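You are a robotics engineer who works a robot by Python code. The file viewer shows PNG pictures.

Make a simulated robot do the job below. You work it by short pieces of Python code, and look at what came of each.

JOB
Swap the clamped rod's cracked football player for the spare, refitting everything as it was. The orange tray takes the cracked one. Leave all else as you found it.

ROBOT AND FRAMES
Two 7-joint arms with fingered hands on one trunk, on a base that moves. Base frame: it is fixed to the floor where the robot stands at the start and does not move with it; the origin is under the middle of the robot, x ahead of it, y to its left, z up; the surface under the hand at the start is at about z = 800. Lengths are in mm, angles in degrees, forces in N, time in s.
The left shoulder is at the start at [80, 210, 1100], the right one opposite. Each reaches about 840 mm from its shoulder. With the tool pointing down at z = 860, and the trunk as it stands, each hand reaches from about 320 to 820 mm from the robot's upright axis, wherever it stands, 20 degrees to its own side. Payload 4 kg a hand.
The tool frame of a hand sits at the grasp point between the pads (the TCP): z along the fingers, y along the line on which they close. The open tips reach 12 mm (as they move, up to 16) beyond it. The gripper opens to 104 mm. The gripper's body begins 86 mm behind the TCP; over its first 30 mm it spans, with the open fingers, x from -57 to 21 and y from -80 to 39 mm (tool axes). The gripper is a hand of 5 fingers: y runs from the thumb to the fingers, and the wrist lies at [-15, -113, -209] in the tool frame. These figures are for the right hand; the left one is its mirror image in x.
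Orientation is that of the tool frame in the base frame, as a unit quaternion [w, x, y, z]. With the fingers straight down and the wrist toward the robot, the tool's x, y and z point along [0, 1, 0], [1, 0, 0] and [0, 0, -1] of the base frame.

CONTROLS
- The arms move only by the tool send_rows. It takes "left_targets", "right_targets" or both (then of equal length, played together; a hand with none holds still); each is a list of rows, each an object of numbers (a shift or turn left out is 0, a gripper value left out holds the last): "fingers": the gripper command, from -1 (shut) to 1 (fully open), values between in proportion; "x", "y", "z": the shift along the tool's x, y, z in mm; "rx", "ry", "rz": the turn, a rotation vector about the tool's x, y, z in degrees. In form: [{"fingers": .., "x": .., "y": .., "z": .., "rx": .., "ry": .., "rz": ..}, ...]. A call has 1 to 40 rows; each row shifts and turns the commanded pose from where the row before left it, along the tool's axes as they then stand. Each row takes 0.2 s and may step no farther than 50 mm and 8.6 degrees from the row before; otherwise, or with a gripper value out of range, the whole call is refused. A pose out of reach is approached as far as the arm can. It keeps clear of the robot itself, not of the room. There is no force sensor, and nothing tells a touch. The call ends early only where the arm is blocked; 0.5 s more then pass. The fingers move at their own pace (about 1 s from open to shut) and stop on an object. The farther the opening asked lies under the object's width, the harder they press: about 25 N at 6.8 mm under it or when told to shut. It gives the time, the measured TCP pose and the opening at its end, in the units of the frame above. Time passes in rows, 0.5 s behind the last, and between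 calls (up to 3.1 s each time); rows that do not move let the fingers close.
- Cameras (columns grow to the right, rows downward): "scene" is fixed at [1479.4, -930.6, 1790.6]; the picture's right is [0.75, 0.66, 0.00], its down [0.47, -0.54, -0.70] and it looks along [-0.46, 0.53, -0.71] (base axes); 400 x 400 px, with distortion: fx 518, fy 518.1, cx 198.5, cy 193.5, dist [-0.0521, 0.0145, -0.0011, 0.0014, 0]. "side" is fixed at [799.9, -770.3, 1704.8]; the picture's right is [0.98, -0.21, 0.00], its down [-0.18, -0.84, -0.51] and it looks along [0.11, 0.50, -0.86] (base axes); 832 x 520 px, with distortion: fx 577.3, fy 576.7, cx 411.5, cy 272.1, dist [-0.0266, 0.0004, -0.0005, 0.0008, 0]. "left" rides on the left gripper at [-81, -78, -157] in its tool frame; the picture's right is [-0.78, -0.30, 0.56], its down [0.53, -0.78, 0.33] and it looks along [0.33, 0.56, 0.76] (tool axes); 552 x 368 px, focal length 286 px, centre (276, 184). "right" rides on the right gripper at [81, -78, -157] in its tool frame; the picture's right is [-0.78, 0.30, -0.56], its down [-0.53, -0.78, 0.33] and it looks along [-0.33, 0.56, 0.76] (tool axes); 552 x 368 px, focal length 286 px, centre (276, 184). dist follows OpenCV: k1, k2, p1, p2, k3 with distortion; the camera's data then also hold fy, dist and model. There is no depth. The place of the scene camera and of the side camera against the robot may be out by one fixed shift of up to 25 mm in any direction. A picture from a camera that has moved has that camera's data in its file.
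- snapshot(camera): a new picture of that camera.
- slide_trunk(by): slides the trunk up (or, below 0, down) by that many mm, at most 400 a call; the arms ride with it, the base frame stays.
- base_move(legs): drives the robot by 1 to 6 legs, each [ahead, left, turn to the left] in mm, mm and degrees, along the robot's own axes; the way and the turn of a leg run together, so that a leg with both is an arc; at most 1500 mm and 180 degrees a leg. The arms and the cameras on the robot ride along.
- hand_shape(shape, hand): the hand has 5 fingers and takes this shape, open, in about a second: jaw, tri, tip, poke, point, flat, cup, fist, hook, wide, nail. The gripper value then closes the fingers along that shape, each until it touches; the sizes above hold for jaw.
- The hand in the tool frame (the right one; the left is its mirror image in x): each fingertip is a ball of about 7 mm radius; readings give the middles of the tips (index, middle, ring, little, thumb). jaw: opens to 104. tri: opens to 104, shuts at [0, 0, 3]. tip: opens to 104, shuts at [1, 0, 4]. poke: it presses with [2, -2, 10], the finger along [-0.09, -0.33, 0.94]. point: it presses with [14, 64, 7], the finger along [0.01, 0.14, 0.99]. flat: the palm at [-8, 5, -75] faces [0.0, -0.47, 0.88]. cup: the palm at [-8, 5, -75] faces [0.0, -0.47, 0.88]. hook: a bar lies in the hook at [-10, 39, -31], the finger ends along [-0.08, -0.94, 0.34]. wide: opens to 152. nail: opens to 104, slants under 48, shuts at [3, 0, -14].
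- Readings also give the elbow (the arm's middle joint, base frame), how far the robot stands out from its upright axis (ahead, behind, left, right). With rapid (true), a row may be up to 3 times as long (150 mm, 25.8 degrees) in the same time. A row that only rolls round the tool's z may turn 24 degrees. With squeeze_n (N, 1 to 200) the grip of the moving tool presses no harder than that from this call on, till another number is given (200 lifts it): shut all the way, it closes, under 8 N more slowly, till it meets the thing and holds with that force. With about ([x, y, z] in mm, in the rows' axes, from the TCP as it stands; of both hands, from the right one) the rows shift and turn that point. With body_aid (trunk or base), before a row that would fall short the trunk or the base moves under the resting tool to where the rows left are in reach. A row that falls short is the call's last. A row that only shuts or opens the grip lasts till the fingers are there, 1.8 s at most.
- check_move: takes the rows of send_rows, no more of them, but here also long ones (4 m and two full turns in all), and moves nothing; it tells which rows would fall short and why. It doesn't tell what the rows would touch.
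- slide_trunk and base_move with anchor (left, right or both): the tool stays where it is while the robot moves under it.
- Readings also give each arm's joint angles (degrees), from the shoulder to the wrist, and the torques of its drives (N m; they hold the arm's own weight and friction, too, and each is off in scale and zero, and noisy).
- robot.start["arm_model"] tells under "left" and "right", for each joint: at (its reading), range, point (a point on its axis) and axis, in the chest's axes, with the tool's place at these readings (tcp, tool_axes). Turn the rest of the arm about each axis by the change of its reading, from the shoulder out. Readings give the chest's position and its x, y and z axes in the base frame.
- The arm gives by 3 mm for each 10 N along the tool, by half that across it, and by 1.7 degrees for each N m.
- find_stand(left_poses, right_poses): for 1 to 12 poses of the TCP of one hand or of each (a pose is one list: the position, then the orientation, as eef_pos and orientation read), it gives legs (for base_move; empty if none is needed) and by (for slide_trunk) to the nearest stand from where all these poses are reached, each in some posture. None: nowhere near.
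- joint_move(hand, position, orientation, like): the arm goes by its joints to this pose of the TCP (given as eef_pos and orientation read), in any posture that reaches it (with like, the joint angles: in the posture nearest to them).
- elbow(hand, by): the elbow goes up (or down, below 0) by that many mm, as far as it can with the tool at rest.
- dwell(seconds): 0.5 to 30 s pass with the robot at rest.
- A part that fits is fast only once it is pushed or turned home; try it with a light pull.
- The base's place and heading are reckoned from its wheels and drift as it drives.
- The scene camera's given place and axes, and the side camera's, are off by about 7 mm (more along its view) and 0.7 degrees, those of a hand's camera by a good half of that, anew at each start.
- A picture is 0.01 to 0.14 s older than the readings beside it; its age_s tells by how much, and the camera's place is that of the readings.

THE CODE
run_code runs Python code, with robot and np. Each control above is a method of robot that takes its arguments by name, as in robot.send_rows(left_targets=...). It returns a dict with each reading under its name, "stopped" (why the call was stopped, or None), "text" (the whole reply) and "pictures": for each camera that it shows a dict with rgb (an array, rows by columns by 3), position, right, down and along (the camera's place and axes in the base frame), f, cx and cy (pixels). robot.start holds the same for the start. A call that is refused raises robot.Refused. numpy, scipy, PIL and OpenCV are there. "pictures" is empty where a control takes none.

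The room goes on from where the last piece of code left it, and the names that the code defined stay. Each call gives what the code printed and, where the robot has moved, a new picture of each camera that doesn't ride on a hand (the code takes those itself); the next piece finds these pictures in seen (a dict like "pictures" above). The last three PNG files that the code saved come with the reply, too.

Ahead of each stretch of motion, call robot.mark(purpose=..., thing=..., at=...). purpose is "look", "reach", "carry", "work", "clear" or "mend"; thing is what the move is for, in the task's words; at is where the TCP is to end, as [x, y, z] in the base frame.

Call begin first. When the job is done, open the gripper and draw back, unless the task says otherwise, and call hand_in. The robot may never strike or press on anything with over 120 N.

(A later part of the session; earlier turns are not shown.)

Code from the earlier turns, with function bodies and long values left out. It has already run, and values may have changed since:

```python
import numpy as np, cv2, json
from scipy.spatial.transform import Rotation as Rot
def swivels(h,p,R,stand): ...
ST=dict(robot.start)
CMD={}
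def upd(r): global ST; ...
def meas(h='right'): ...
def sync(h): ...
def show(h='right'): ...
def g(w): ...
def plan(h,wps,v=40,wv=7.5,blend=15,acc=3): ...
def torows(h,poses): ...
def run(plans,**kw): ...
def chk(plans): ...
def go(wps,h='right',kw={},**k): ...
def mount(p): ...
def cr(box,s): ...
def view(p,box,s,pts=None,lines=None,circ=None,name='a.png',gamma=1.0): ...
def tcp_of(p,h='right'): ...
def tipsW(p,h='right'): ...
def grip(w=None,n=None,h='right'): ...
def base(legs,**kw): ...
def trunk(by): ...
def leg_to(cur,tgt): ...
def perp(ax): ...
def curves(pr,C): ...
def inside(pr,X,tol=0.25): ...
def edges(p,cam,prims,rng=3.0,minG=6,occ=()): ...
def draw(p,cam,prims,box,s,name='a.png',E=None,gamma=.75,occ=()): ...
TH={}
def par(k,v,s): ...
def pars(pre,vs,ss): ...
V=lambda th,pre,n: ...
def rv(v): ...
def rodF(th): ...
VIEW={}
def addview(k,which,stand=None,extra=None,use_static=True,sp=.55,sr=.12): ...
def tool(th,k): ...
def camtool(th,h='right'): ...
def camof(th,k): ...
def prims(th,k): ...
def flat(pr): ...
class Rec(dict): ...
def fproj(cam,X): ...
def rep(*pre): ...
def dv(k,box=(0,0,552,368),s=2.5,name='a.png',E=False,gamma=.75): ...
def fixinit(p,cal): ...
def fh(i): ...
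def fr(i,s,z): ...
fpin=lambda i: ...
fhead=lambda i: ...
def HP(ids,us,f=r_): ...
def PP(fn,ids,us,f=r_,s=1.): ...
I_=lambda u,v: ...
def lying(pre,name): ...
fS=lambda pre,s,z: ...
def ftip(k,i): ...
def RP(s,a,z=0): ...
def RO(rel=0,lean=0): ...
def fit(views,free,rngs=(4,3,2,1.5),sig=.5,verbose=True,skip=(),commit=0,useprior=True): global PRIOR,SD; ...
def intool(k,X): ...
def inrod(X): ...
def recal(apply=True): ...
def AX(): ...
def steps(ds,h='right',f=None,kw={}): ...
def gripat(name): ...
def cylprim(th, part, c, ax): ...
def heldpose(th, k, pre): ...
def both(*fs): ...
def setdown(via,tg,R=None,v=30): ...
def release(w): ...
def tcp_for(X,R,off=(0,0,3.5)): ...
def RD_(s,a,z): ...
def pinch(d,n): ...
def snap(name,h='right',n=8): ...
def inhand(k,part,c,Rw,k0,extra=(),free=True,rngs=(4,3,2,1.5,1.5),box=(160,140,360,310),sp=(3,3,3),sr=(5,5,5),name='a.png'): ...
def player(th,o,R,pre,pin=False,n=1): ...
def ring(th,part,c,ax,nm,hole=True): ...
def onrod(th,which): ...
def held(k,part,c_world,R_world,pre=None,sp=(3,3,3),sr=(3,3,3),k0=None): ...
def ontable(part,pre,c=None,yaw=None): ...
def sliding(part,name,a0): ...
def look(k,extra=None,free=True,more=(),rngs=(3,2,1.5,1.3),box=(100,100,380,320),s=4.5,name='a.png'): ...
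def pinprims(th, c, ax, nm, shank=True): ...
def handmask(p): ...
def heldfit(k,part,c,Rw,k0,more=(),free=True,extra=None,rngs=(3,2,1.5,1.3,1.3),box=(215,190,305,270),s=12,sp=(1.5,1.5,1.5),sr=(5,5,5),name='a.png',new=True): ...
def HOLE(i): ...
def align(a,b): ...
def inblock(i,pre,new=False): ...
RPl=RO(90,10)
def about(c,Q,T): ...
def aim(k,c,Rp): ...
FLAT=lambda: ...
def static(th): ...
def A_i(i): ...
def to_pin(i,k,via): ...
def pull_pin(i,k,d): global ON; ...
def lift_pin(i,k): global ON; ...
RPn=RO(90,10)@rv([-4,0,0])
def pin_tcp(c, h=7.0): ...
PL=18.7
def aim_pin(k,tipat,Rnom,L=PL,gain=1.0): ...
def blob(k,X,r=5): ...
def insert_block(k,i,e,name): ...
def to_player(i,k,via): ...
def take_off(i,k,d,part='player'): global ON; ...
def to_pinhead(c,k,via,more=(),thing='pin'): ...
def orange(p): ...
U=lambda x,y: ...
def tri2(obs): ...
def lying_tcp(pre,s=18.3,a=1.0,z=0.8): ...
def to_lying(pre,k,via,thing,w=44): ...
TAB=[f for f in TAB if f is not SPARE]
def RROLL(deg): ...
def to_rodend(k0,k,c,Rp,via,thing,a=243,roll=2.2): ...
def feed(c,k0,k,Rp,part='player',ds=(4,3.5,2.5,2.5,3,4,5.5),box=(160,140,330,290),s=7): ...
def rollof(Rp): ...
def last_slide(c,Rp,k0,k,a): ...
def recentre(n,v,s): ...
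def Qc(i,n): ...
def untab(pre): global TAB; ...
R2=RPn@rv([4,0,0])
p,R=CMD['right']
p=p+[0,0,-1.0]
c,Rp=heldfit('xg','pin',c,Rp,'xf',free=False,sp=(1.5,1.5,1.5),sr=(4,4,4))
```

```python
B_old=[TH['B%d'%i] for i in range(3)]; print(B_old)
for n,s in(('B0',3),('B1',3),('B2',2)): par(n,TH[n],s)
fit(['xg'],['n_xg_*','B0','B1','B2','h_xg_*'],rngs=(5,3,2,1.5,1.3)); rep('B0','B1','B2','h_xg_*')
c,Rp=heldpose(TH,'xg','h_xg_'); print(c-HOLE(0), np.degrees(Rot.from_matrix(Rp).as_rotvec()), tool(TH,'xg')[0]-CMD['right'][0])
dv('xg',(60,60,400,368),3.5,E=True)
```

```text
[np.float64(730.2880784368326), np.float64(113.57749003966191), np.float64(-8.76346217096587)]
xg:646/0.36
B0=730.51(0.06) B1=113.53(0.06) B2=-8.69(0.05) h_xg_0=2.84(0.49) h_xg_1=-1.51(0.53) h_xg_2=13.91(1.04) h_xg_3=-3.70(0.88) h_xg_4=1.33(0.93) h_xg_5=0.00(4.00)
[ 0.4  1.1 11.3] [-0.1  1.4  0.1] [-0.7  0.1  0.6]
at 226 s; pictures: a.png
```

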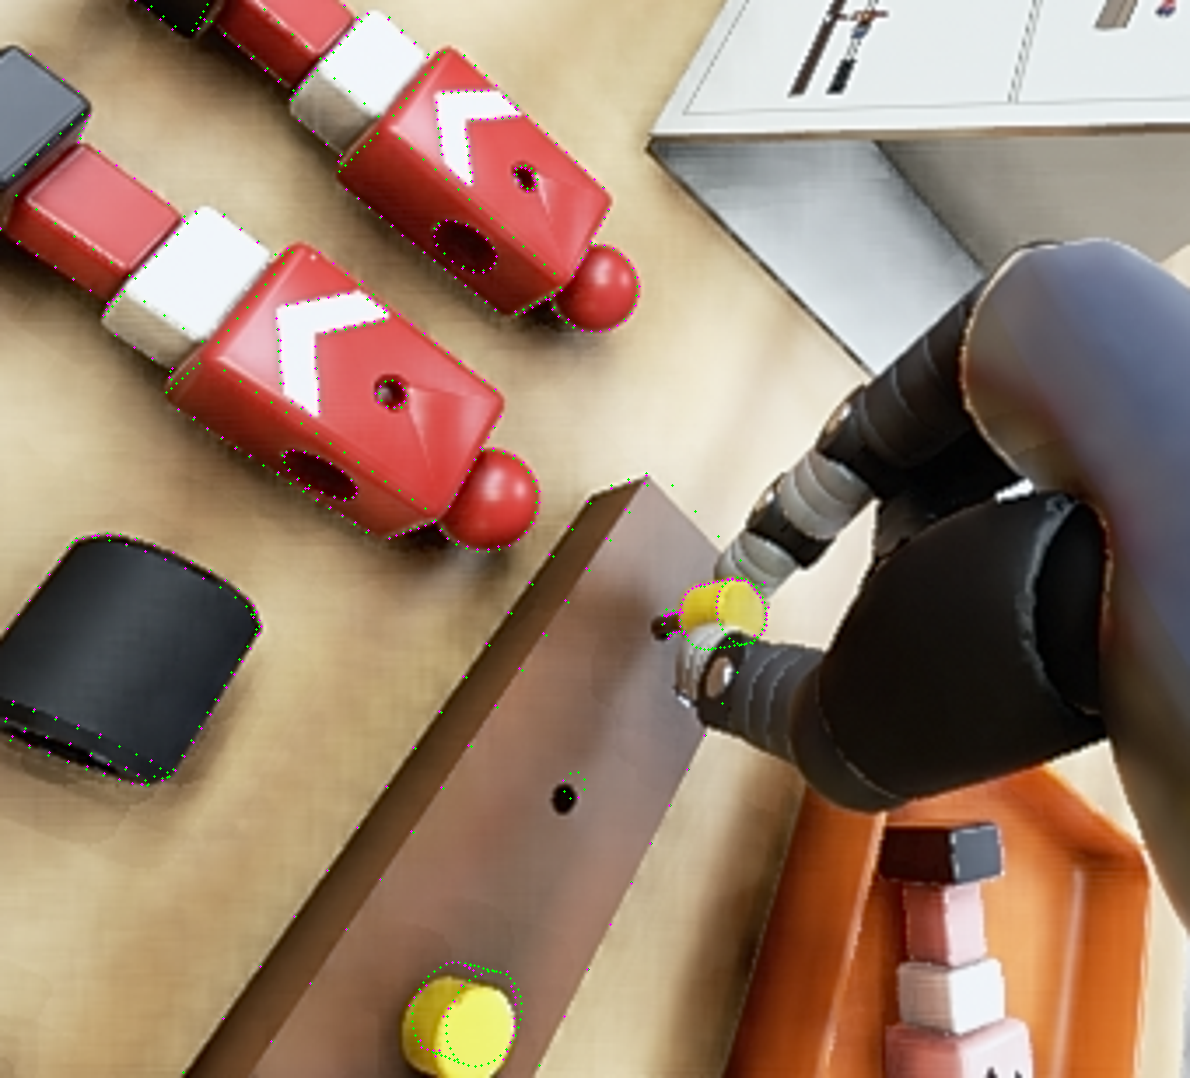

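```python
par('B0',730.9,3);par('B1',116.5,3);par('B2',-8.7,2)
fit(['xg'],['n_xg_*','B0','B1','B2','h_xg_*'],rngs=(3,2,1.5,1.3)); rep('B0','B1','B2','h_xg_*')
c,Rp=heldpose(TH,'xg','h_xg_'); print(c-HOLE(0), np.degrees(Rot.from_matrix(Rp).as_rotvec()), tool(TH,'xg')[0]-CMD['right'][0])
dv('xg',(160,170,330,368),5.5,E=True)
```

```text
xg:646/0.40
B0=730.48(0.06) B1=113.60(0.06) B2=-8.71(0.05) h_xg_0=2.84(0.50) h_xg_1=-1.53(0.53) h_xg_2=13.92(1.04) h_xg_3=-3.63(0.88) h_xg_4=1.30(0.93) h_xg_5=0.00(4.00)
[ 0.4  0.8 11.2] [0.  1.3 0.2] [-0.7 -0.1  0.5]
at 226 s; pictures: a.png
```

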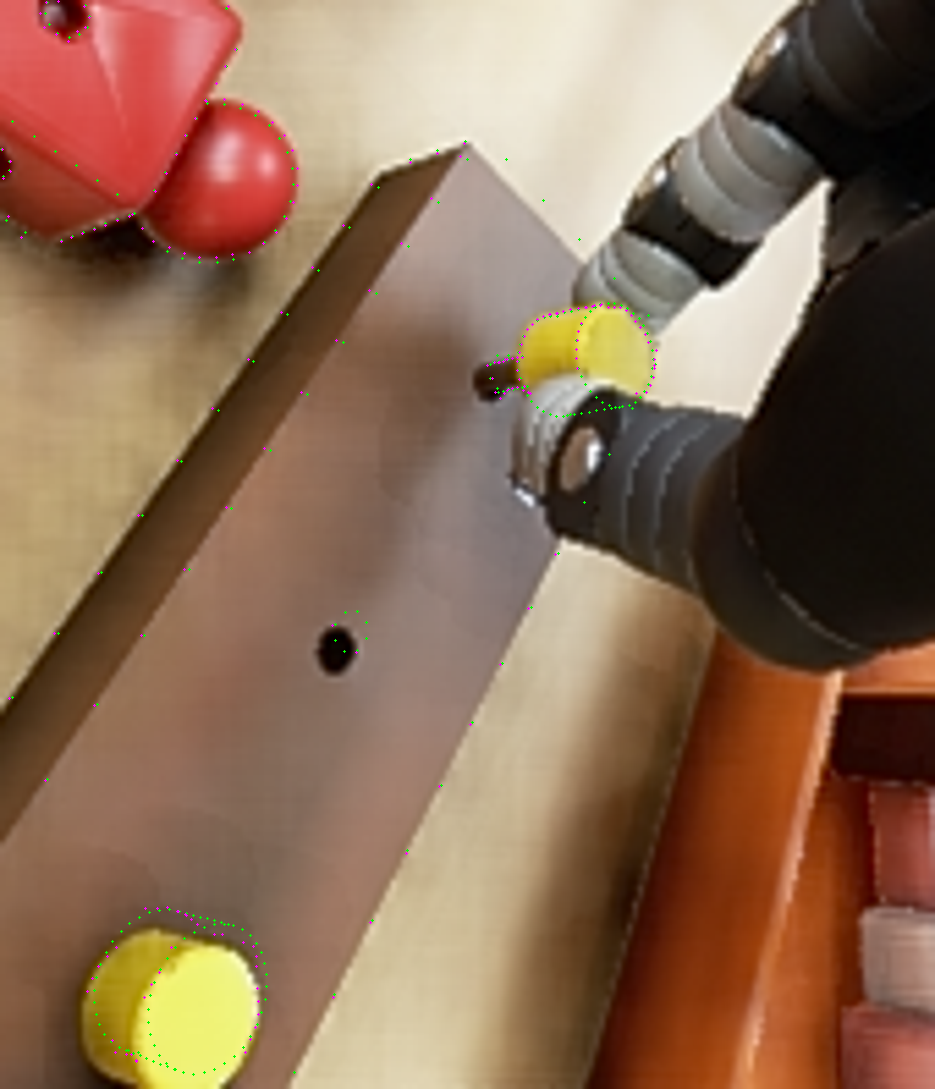

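```python
def refit_block(k,dy=0):
    par('B0',TH['B0']+dy*.15,3);par('B1',TH['B1']+dy,3);par('B2',TH['B2'],2)
    fit([k],['n_%s_*'%k,'B0','B1','B2','h_%s_*'%k],rngs=(3,2,1.5,1.3),useprior=False); rep('B0','B1','B2')
refit_block('xg',2.5); rep('h_xg_*')
c,Rp=heldpose(TH,'xg','h_xg_'); print(c-HOLE(0), np.degrees(Rot.from_matrix(Rp).as_rotvec()), tool(TH,'xg')[0]-CMD['right'][0])
dv('xg',(160,170,330,368),5.5,E=True)
```

```text
xg:674/0.31
B0=731.46(0.10) B1=116.22(0.07) B2=-8.26(0.09)
h_xg_0=2.84(0.49) h_xg_1=-1.50(0.53) h_xg_2=13.91(1.04) h_xg_3=-3.82(0.89) h_xg_4=1.29(0.93) h_xg_5=0.00(4.00)
[-1.1 -1.4 10.6] [-0.4  1.1  0. ] [-0.8  0.3 -0. ]
at 226 s; pictures: a.png
```

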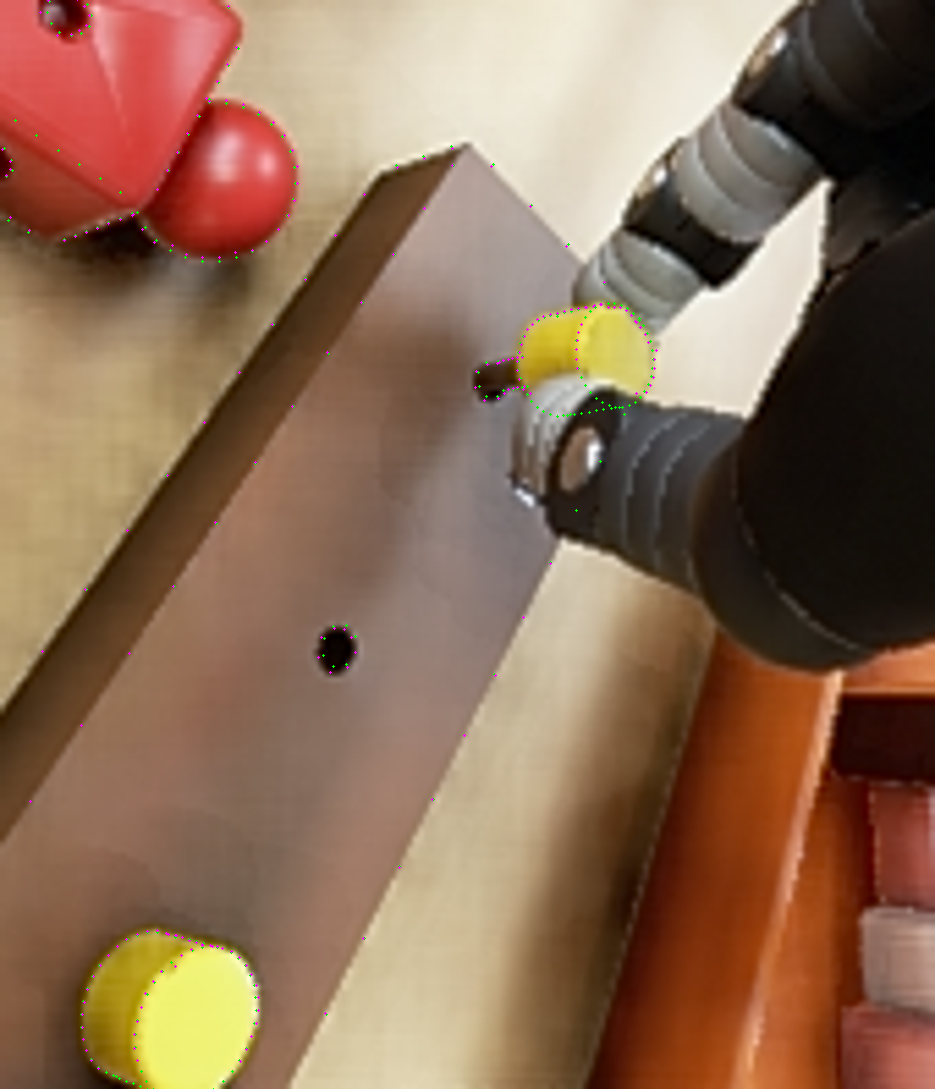

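```python
def pin_depth(k,hole):
    c,Rp=heldpose(TH,k,'h_%s_'%k); C=camof(TH,k)['position']; u=(C-c)/np.linalg.norm(C-c); ax=Rp[:,2]
    f=lambda l:((c+l*u)-ax*((c+l*u)[2]-hole[2])/ax[2]-hole)[:2]
    J=f(1)-f(0); l=-J@f(0)/(J@J); print('shift toward camera',round(l,2),'left',np.round(f(l),2))
    c=c+.85*l*u; x=intool(k,c)
    for i in range(3): TH['h_%s_%d'%(k,i)]=x[i]
    print('in tool',np.round(x,2)); return c,Rp
c,Rp=pin_depth('xg',HOLE(0))
H3=RP(0,-239.9,12.8)
tg,Rt=aim_pin('xg',H3+[0,0,4.5],RPl,gain=1.0); print(tg,np.degrees(Rot.from_matrix(Rt@RPl.T).as_rotvec()))
def carry_pin(via,tg,Rt,lift=(4,9,16)):
    p0,R0=CMD['right']; pre=[(p0+[0,0,z],R0,None) for z in lift]
    CMD['right']=[pre[-1][0],R0]
    pl=plan('right',via+[(tg+RD_(-3,22,24),Rt),(tg+[0,0,10],Rt),(tg,Rt)],v=36)
    CMD['right']=[p0,R0]; run({'right':pre+pl}); show()
p0=CMD['right'][0]
carry_pin([(p0+[6,-2,38],None),(np.array([865,-65,922.]),Rt)],tg,Rt)
c,Rp=heldfit('xh','pin',c,Rp,'xg',sp=(.4,.4,.4),sr=(4,4,4),more=('da3',))
tip=c-Rp[:,2]*PL; hb=blob('xh',H3,r=4); print('tip',inrod(tip),'hole',inrod(hb))
```

```text
shift toward camera 3.01 left [ 0.2 -0.2]
in tool [ 3.8 -2.5 11.8]
[ 901.5 -244.6  908.2] [ 0.  -0.9 -0. ]
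t 230.7 right pos [ 900.  -247.4  908.7] err [-1.5 -2.8  0.5] rot err [0.25, 0.06, -0.06] w 3.9
   q [-15.4, 63.6, -72.7, 58.4, 55.8, -51.8, -10.5] elbow [938.0, 169.5, 1110.7] chest [1302.8, 92.3, 1248.7]
   tips [[0.8, 9.4, 4.8], [-8.8, -1.9, -59.0], [-24.6, -3.8, -66.1], [-36.6, -4.9, -69.9], [2.2, -12.0, 2.7]] tq [-0.15, 14.25, 3.84, 4.19, -0.08, 0.81, 0.28]
xh:693/0.23
da3=-0.08(0.10) h_xh_0=4.24(0.19) h_xh_1=-2.06(0.19) h_xh_2=11.76(0.33) h_xh_3=1.40(0.91) h_xh_4=-0.63(1.04) h_xh_5=0.00(4.00)
part in rod [-0.34, -240.91, 36.92] rot [ 1.6 -0.5 -1.3] true-cmd [-0.72, -0.59, 0.97]
tip [  -0.2 -240.4   18.2] hole [   0.1 -240.3   12.8]
at 231 s; pictures: scene, side, a.png
```

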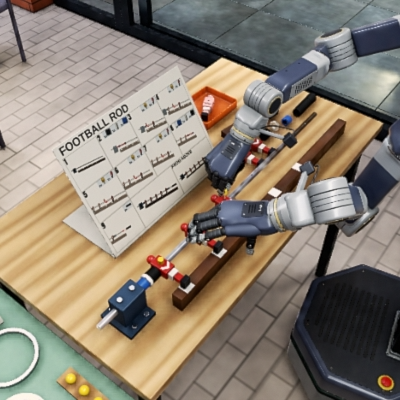

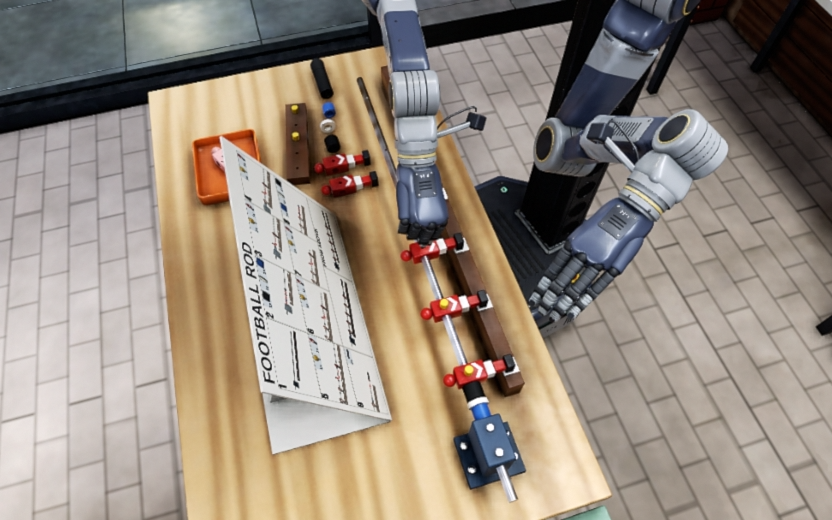

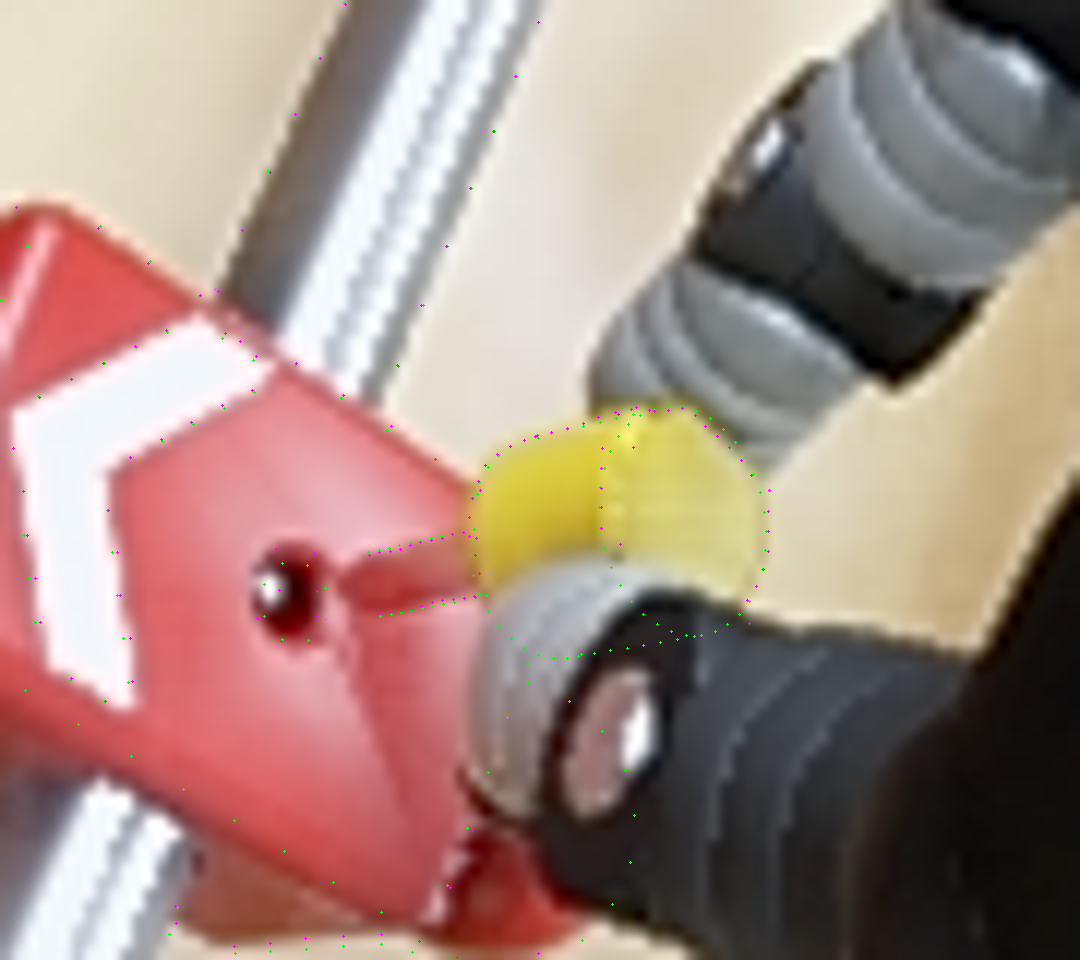

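```python
robot.mark(purpose='work',thing="spare's pin: put it in and press it home",at=(CMD['right'][0]-[0,0,26]).tolist())
e=inrod(tip)-inrod(hb)
steps([RD_(-e[0],-e[1]+.25,-1.5),[0,0,-2.4],[0,0,-2.2],[0,0,-2.5],[0,0,-2.5],[0,0,-2],[0,0,-2.5],[0,0,-3]])
c,Rp=heldfit('xi','pin',c,Rp,'xh',sp=(.5,.5,.5),sr=(4,4,4),more=('da3',),free=False)
```

```text
t 232.8 right pos [ 901.3 -244.9  889.4] err [-0.5 -0.7 -0.2] rot err [0.02, 0.05, -0.15] w 3.2
   q [-15.8, 61.7, -72.9, 56.9, 55.0, -49.6, -11.4] elbow [941.2, 173.0, 1098.0] chest [1304.5, 92.3, 1249.4]
   tips [[2.3, 7.7, 5.3], [-8.8, -1.9, -59.0], [-24.6, -3.8, -66.1], [-36.6, -4.9, -69.9], [-3.6, -11.7, 2.7]] tq [0.74, 12.82, 2.45, 3.0, -0.31, 0.23, 0.21]
xi:664/0.19
da3=0.71(0.10) h_xi_0=2.83(0.22) h_xi_1=-2.44(0.23) h_xi_2=11.27(0.41) h_xi_3=-0.90(1.01) h_xi_4=-1.52(0.84) h_xi_5=-0.00(4.00)
part in rod [-0.01, -240.05, 19.24] rot [ 0.5 -2.  -1.3] true-cmd [0.61, -0.45, 1.18]
at 233 s; pictures: scene, side, a.png
```

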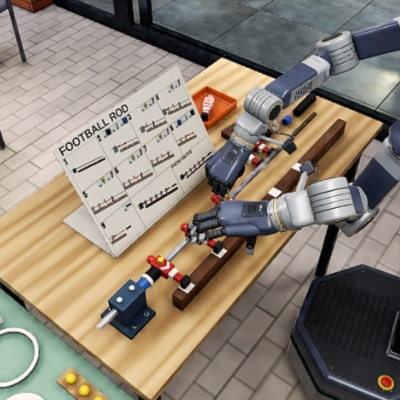

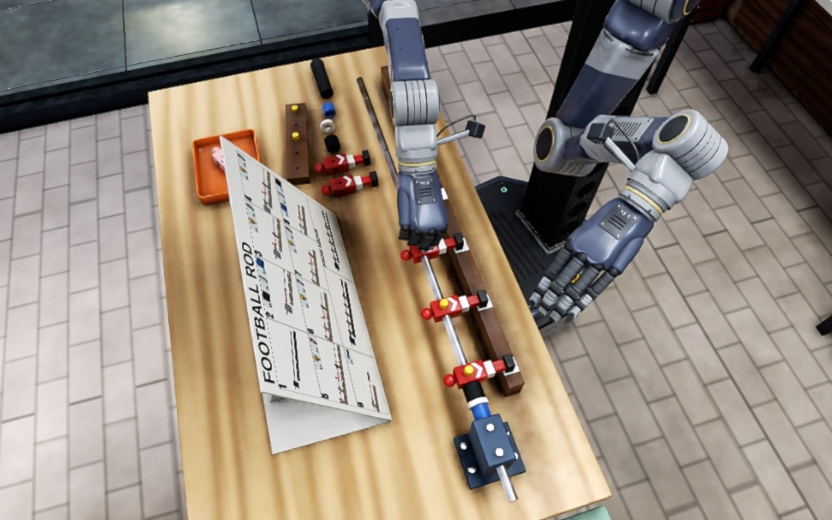

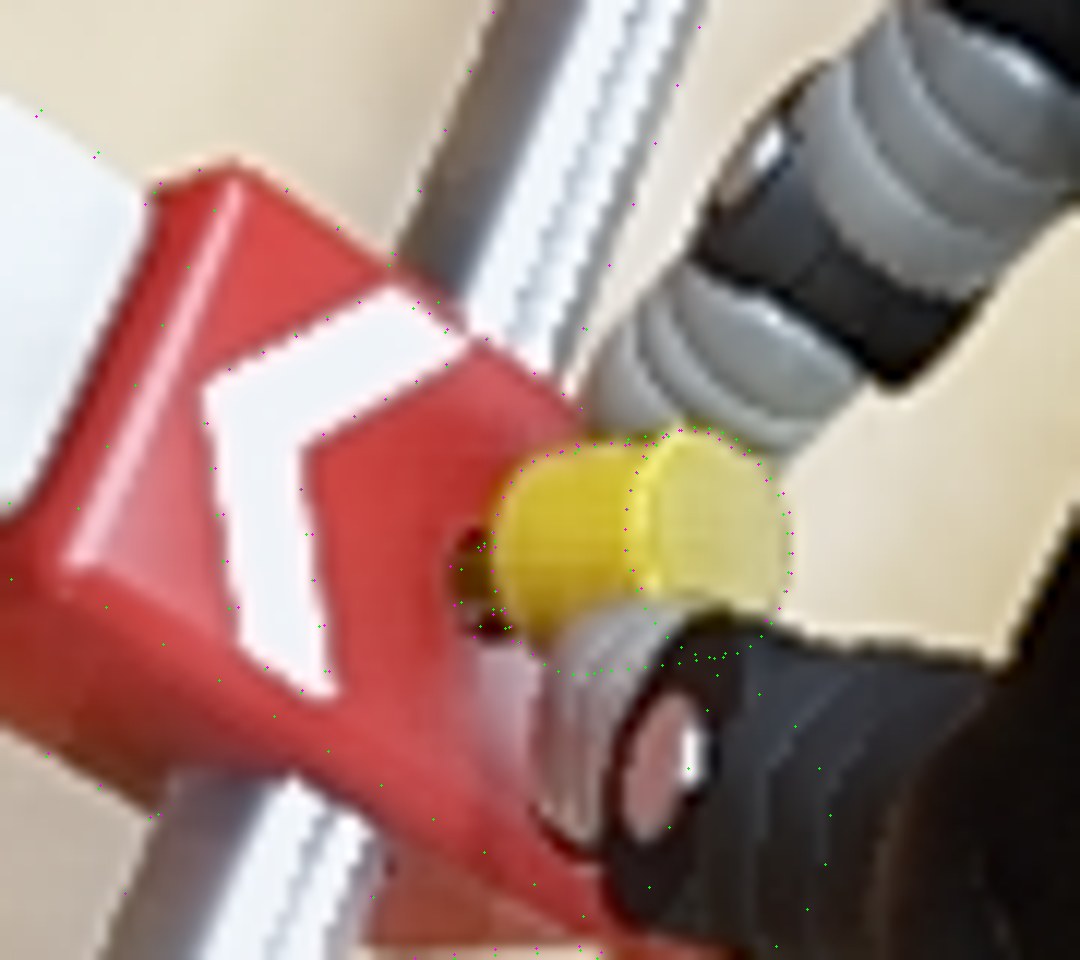

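```python
steps([RD_(-.9,0,-1.2),RD_(-.3,0,-2),[0,0,-2],[0,0,-1.8],[0,0,-1.5],[0,0,-1.2]],f=-1.,kw={'squeeze_n':25})
c,Rp=heldfit('xj','pin',c,Rp,'xi',sp=(1,1,1.5),sr=(4,4,4),more=('da3',),free=False)
```

```text
t 234.3 right pos [ 900.1 -246.5  884.9] err [-0.5 -2.2  5. ] rot err [-0.19, 0.16, 0.09] w 2.2
   q [-16.1, 61.2, -72.7, 56.0, 55.0, -48.7, -12.1] elbow [948.3, 167.8, 1100.1] chest [1304.7, 92.5, 1249.3]
   tips [[1.1, 6.6, 3.9], [-8.8, -1.9, -59.0], [-24.6, -3.8, -66.1], [-36.6, -4.9, -69.9], [-1.3, -10.8, 1.5]] tq [0.79, 8.3, 0.59, 0.55, -0.47, -0.47, 0.11]
xj:648/0.21
da3=0.68(0.10) h_xj_0=3.47(0.42) h_xj_1=-2.00(0.47) h_xj_2=10.51(0.88) h_xj_3=-0.27(1.29) h_xj_4=0.27(0.98) h_xj_5=-0.00(4.00)
part in rod [-0.44, -240.54, 15.32] rot [-0.  -1.6 -1.4] true-cmd [0.64, -0.44, 6.32]
at 234 s; pictures: scene, side, a.png
```

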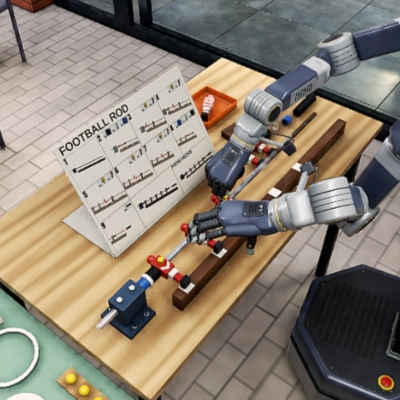

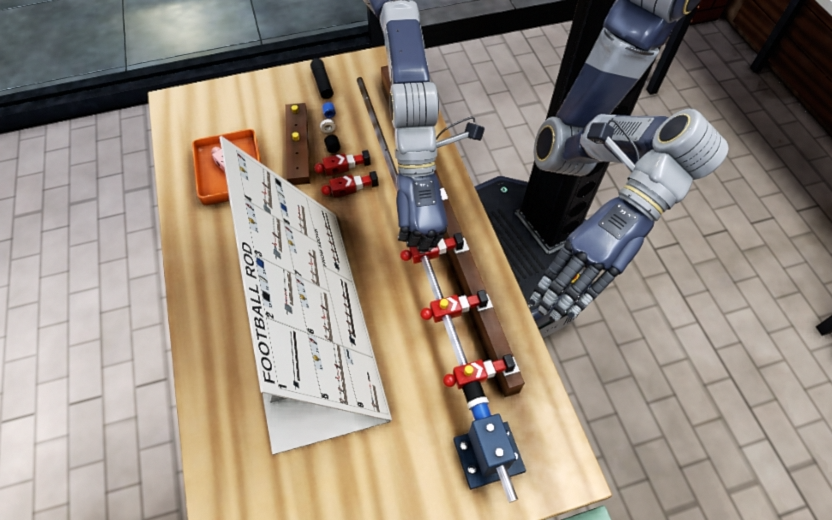

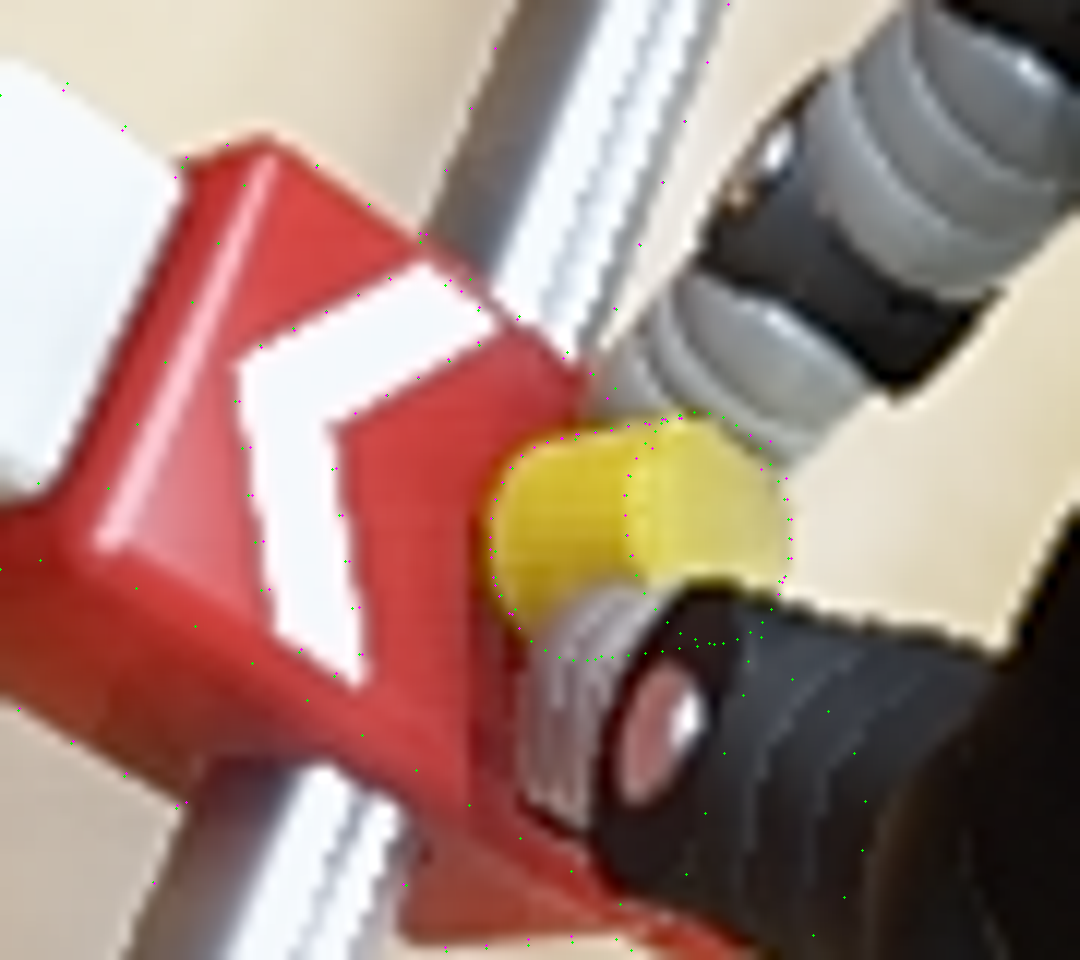

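```python
r_press=ST
p,R=CMD['right']; p=p+[0,0,5.5]
run({'right':[(p,R,None),(p,R,g(12)),(p,R,g(22))]}); show()
def onrodpin(i,name):
    par(name,13.,4)
    def f(th,k):
        O,Rr=rodF(th); return pinprims(th,O+Rr@[0,(i-5)*th['pitch']+th['ha%d'%i],th[name]],Rr[:,2],'pin%d'%i,False)
    return f
TH['ha3']=-.1
PIN3=onrodpin(3,'zp3'); TAB.append(PIN3); TH['zp3']=15.
look('xk',more=('zp3','da3'),box=(215,190,305,270),s=12)
```

```text
t 236.2 right pos [ 898.4 -244.1  884.8] err [-2.2  0.2 -0.6] rot err [0.14, 0.05, -0.05] w 21.7
   q [-15.8, 61.2, -72.7, 56.3, 54.9, -49.3, -12.1] elbow [945.1, 174.5, 1099.0] chest [1303.7, 92.7, 1249.9]
   tips [[0.5, 18.6, 3.8], [-9.5, -2.9, -50.0], [-25.0, -6.4, -55.8], [-36.9, -7.2, -62.9], [-1.4, -19.8, 3.2]] tq [-0.62, 14.65, 3.81, 3.9, 0.02, 0.87, 0.21]
xk:665/0.21
xk pinch in rod [-4.47, -240.85, 22.07] true-cmd [-1.11, 1.19, 0.09] [0.19, 0.2, -0.12]
da3=0.30(0.08) zp3=14.61(0.14)
at 236 s; pictures: scene, side, a.png
```

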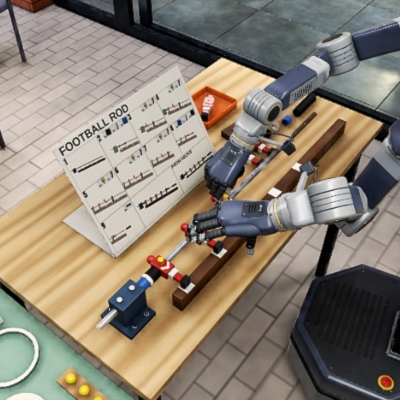

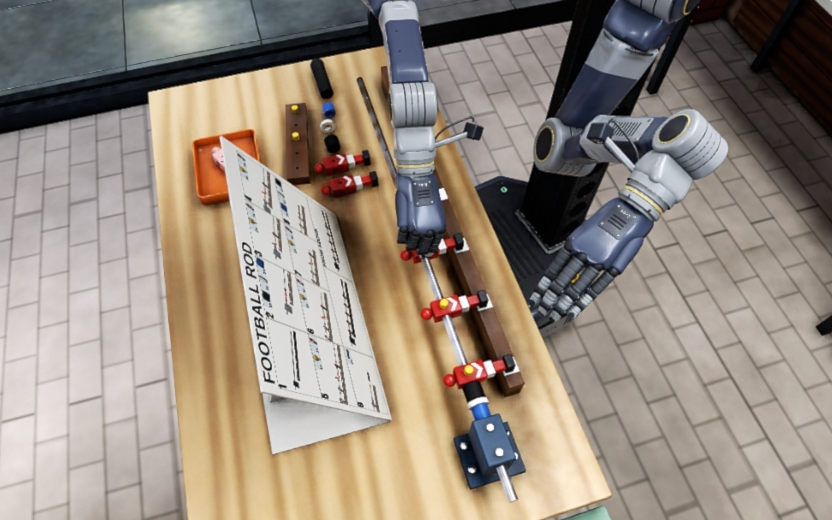

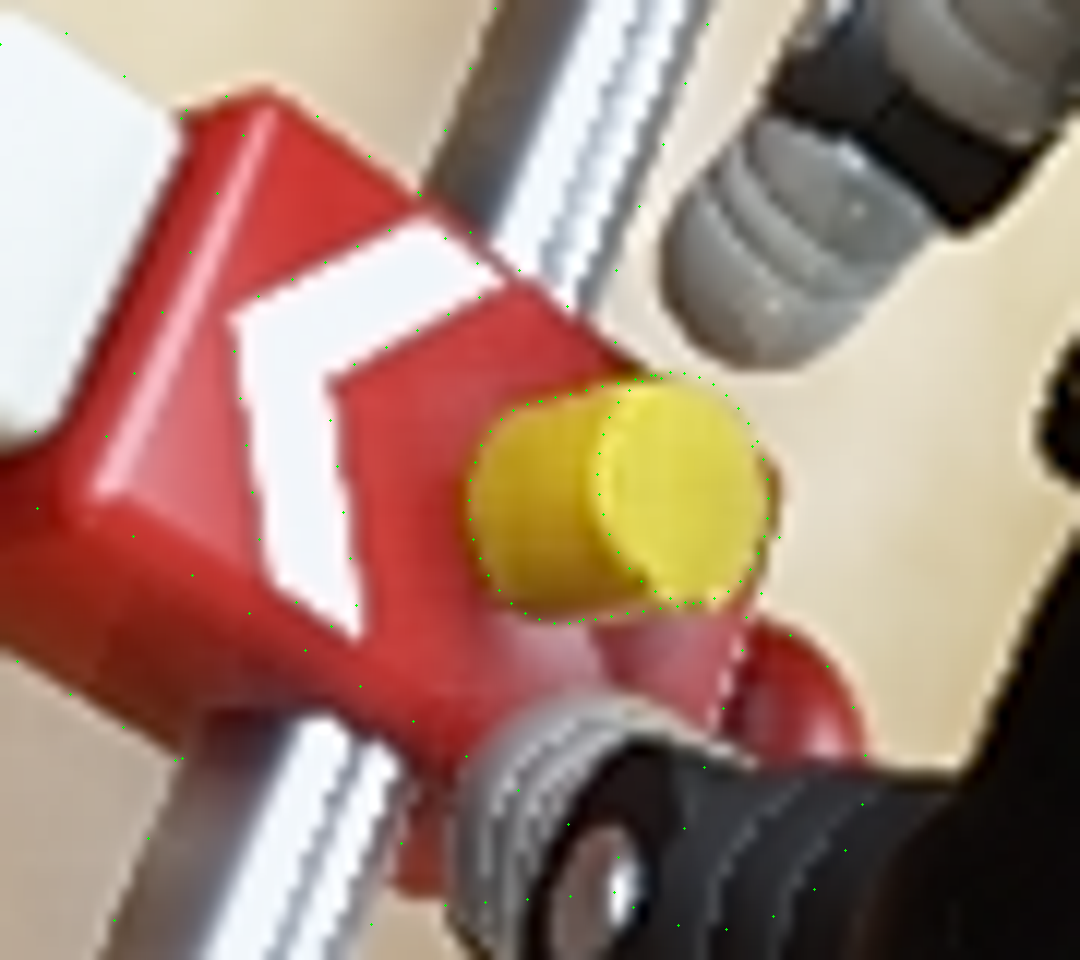

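```python
def zref(k,i):
    v=VIEW[k]; old=(list(v['which']),v['extra']); nm='zr%d'%i
    v['which']=[a for a in v['which'] if a!='pin%d'%i]; v['extra']=onrodpin(i,nm)
    fit([k],[nm],rngs=(2,1.5,1.3),verbose=False); print(k,i,round(TH[nm],2)); v['which'],v['extra']=old
for k,i in(('ta',3),('tb',3),('ra',4),('rb',4),('p1',5),('p2',5)): zref(k,i)
am=robot.start['arm_model']['right']; print(type(am), am.keys() if hasattr(am,'keys') else am)
print([k for k in ST.keys()])
print(am)
```

```text
ta 3 12.6
tb 3 12.61
ra 4 12.81
rb 4 12.34
p1 5 12.97
p2 5 13.17
<class 'dict'> dict_keys(['at', 'range', 'point', 'axis', 'slides', 'tcp', 'tool_axes'])
['stopped', 'text', 't', 'left_eef_pos', 'left_orientation', 'left_gripper_width', 'left_shape', 'left_fingertips', 'left_joint angles', 'left_joint torques', 'left_elbow', 'right_eef_pos', 'right_orientation', 'right_gripper_width', 'right_shape', 'right_fingertips', 'right_joint angles', 'right_joint torques', 'right_elbow', "right joints allow a turn about the tool's z of", 'trunk travel left (down, up)', 'robot x, y, heading', 'stands out', 'chest position', 'chest axes', 'pictures']
{'at': [54.85, 56.49, -25.48, 107.87, 45.89, -115.4, 3.62], 'range': [[-107.0, 107.0], [-66.0, 124.0], [-147.0, 147.0], [2.0, 147.0], [-164.0, 164.0], [-115.0, 115.0], [-172.0, 172.0]], 'point': [[76.9, -208.6, 70.6], [77.1, -208.6, 0.6], [120.4, -270.1, -48.9], [208.8, -410.2, -179.5], [239.7, -390.6, -88.5], [333.1, -378.8, 92.4], [375.5, -378.9, 36.7]], 'axis': [[0.0027, -0.0012, -1.0], [-0.8177, -0.5757, -0.0015], [0.4815, -0.6825, -0.5499], [-0.6023, -0.7135, 0.358], [0.4582, 0.0583, 0.887], [0.0501, -0.998, 0.0397], [0.6052, -0.0013, -0.7961]], 'slides': [False, False, False, False, False, False, False], 'tcp': [447.5, -364.1, -116.4], 'tool_axes':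 [[0.0001, 1.0, -0.0015], [1.0, -0.0001, 0.0042], [0.0042, -0.0015, -1.0]]}
at 236 s; pictures: none, as the robot has not moved
```

```python
def jac(r):
    q=np.array(r['right_joint angles'])-am['at']; R=np.eye(3); t=np.zeros(3); P=[];A=[]
    for i in range(7):
        p=R@np.array(am['point'][i])+t; a=R@np.array(am['axis'][i]); P.append(p);A.append(a); Q=rv(a*q[i]); R=Q@R; t=Q@(t-p)+p
    x=R@np.array(am['tcp'])+t; C=np.array(r['chest axes']).T
    return C@np.array([np.cross(A[i],x-P[i]) for i in range(7)]).T/1000
def force(r,r0):
    J=jac(r); dt=np.array(r['right_joint torques'])-r0['right_joint torques']; w=np.array([1,1,1,1.3,3,3,3])
    F=-np.linalg.lstsq(J.T*w[:,None],dt*w,rcond=None)[0]; print('force on hand (s,a,z)',np.round(rodF(TH)[1].T@F,1)); return F
r_free=ST; force(r_press,r_free)
def press_pin(i,k,k0,over=7.5):
    a=A_i(i)+TH['ha%d'%i]; off=tool(TH,k0)[0]-CMD['right'][0]; off[2]=0
    top=RP(0,a,25.0); tg=top+[0,0,8.5]-RPn@[0.4,-1.0,3.3]-off*.5
    p0,R0=CMD['right']
    robot.mark(purpose='work',thing='pin of player %d: press it home'%i,at=(tg-[0,0,over]).tolist())
    up=tg+[0,0,9]
    run({'right':[(p0+[0,0,5],R0,None),(.5*(p0+up)+[0,0,4],RPn,None),(up,RPn,g(14)),(up,RPn,-1.),(tg+[0,0,4.5],RPn,None)]},squeeze_n=25); show()
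    look(k,more=('zp%d'%i,),box=(215,190,305,270),s=12,name='b.png')
    return tg
tg=press_pin(3,'xl','xk'); r_free=ST
```

```text
force on hand (s,a,z) [ 2.2  0.4 13.2]
t 238.5 right pos [ 904.4 -243.1  900.8] err [ 0.3  0.5 -0.5] rot err [0.37, 0.18, 0.27] w 0.1
   q [-12.5, 60.3, -73.7, 61.9, 53.4, -47.2, -10.7] elbow [939.3, 184.7, 1096.9] chest [1303.5, 92.3, 1248.9]
   tips [[4.1, -4.6, 2.1], [-8.8, -3.4, -51.3], [-25.1, -7.1, -58.6], [-36.1, -8.0, -66.3], [-5.3, 1.1, -0.5]] tq [-0.82, 14.44, 4.15, 4.05, 0.01, 1.03, 0.23]
xl:645/0.22
xl pinch in rod [0.26, -240.95, 37.34] true-cmd [0.14, 0.73, -0.61] [0.27, 0.18, 0.1]
zp3=14.65(0.21)
at 238 s; pictures: scene, side, b.png
```

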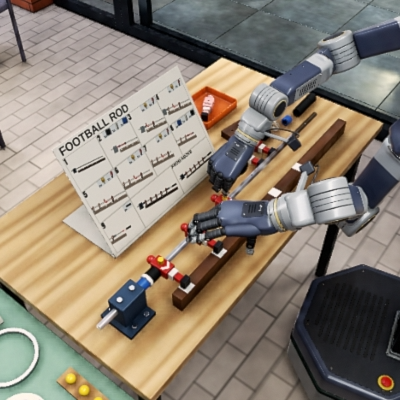

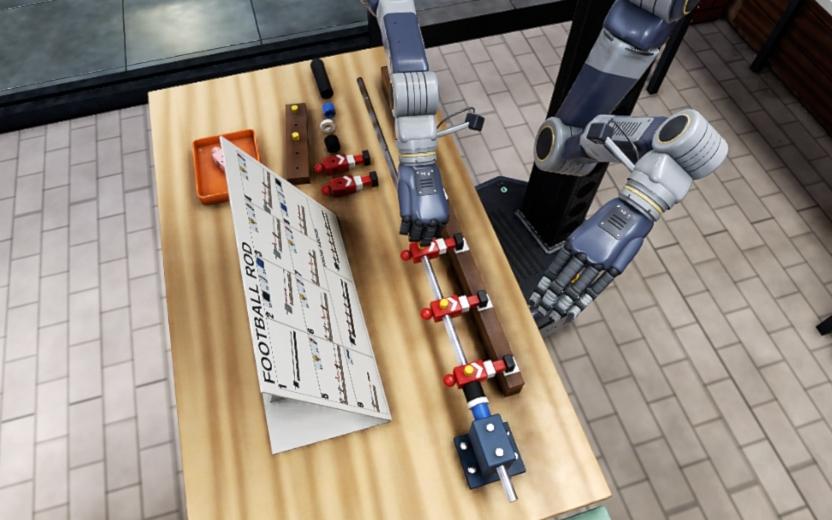

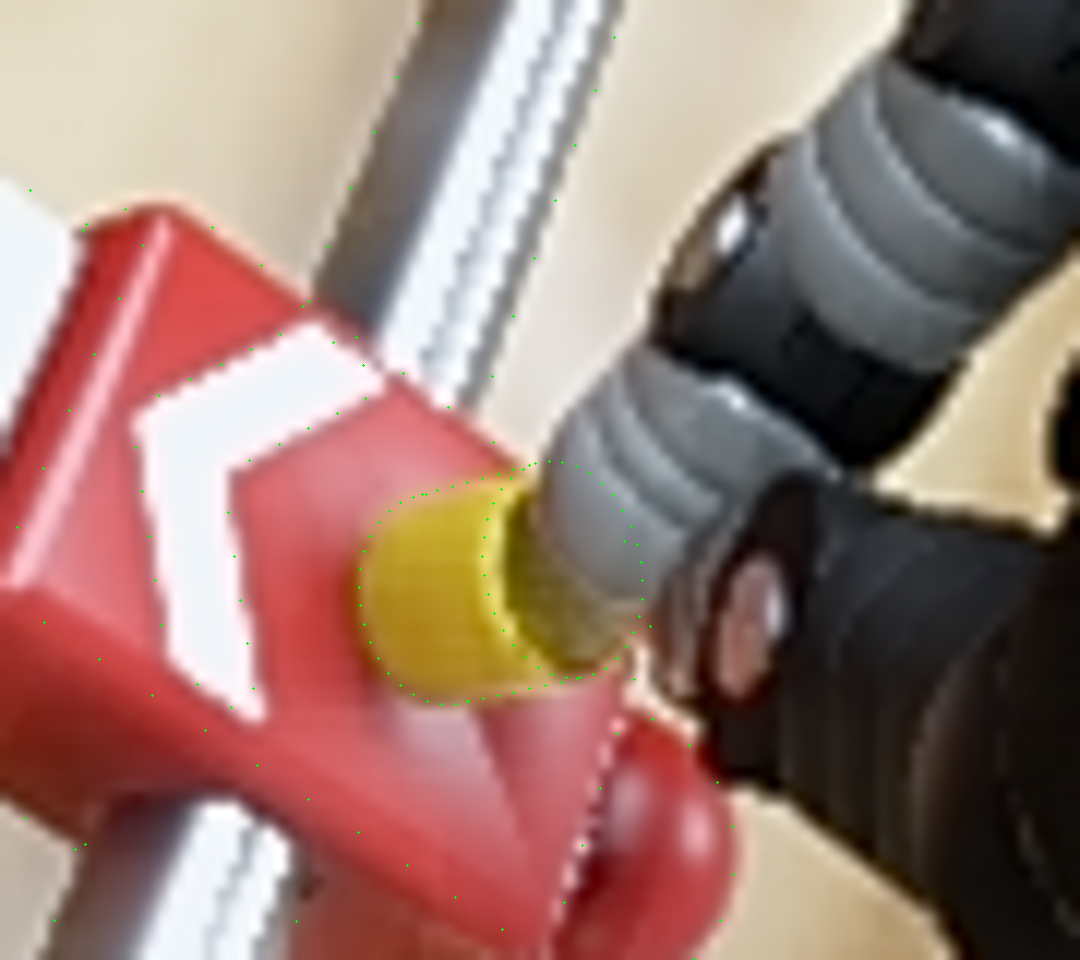

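```python
steps([RD_(-3.2,-2.0,-.3),RD_(-.3,-.2,-2),[0,0,-2.5],[0,0,-2.5],[0,0,-2.5],[0,0,-2.2],[0,0,-2]]); force(ST,r_free)
look('xm',free=False,more=('zp3',),box=(215,190,305,270),s=12)
```

```text
t 240.3 right pos [ 901.  -246.5  888. ] err [ 0.3 -0.6  0.7] rot err [0.13, 0.06, 0.18] w 0.1
   q [-13.3, 59.5, -73.4, 59.3, 53.9, -45.4, -12.7] elbow [942.1, 184.9, 1093.6] chest [1304.5, 93.3, 1250.5]
   tips [[5.3, -14.7, -4.6], [-9.2, -1.3, -56.1], [-25.8, -3.4, -66.0], [-36.1, -5.4, -70.2], [-6.4, 8.5, -4.2]] tq [-0.34, 12.56, 3.06, 2.65, -0.07, 0.56, 0.19]
force on hand (s,a,z) [0.8 0.3 4.5]
xm:630/0.19
xm pinch in rod [-3.55, -242.68, 26.09] true-cmd [-0.17, 1.21, 2.15] [0.18, 0.27, 0.13]
zp3=14.81(0.20)
at 240 s; pictures: scene, side, a.png
```

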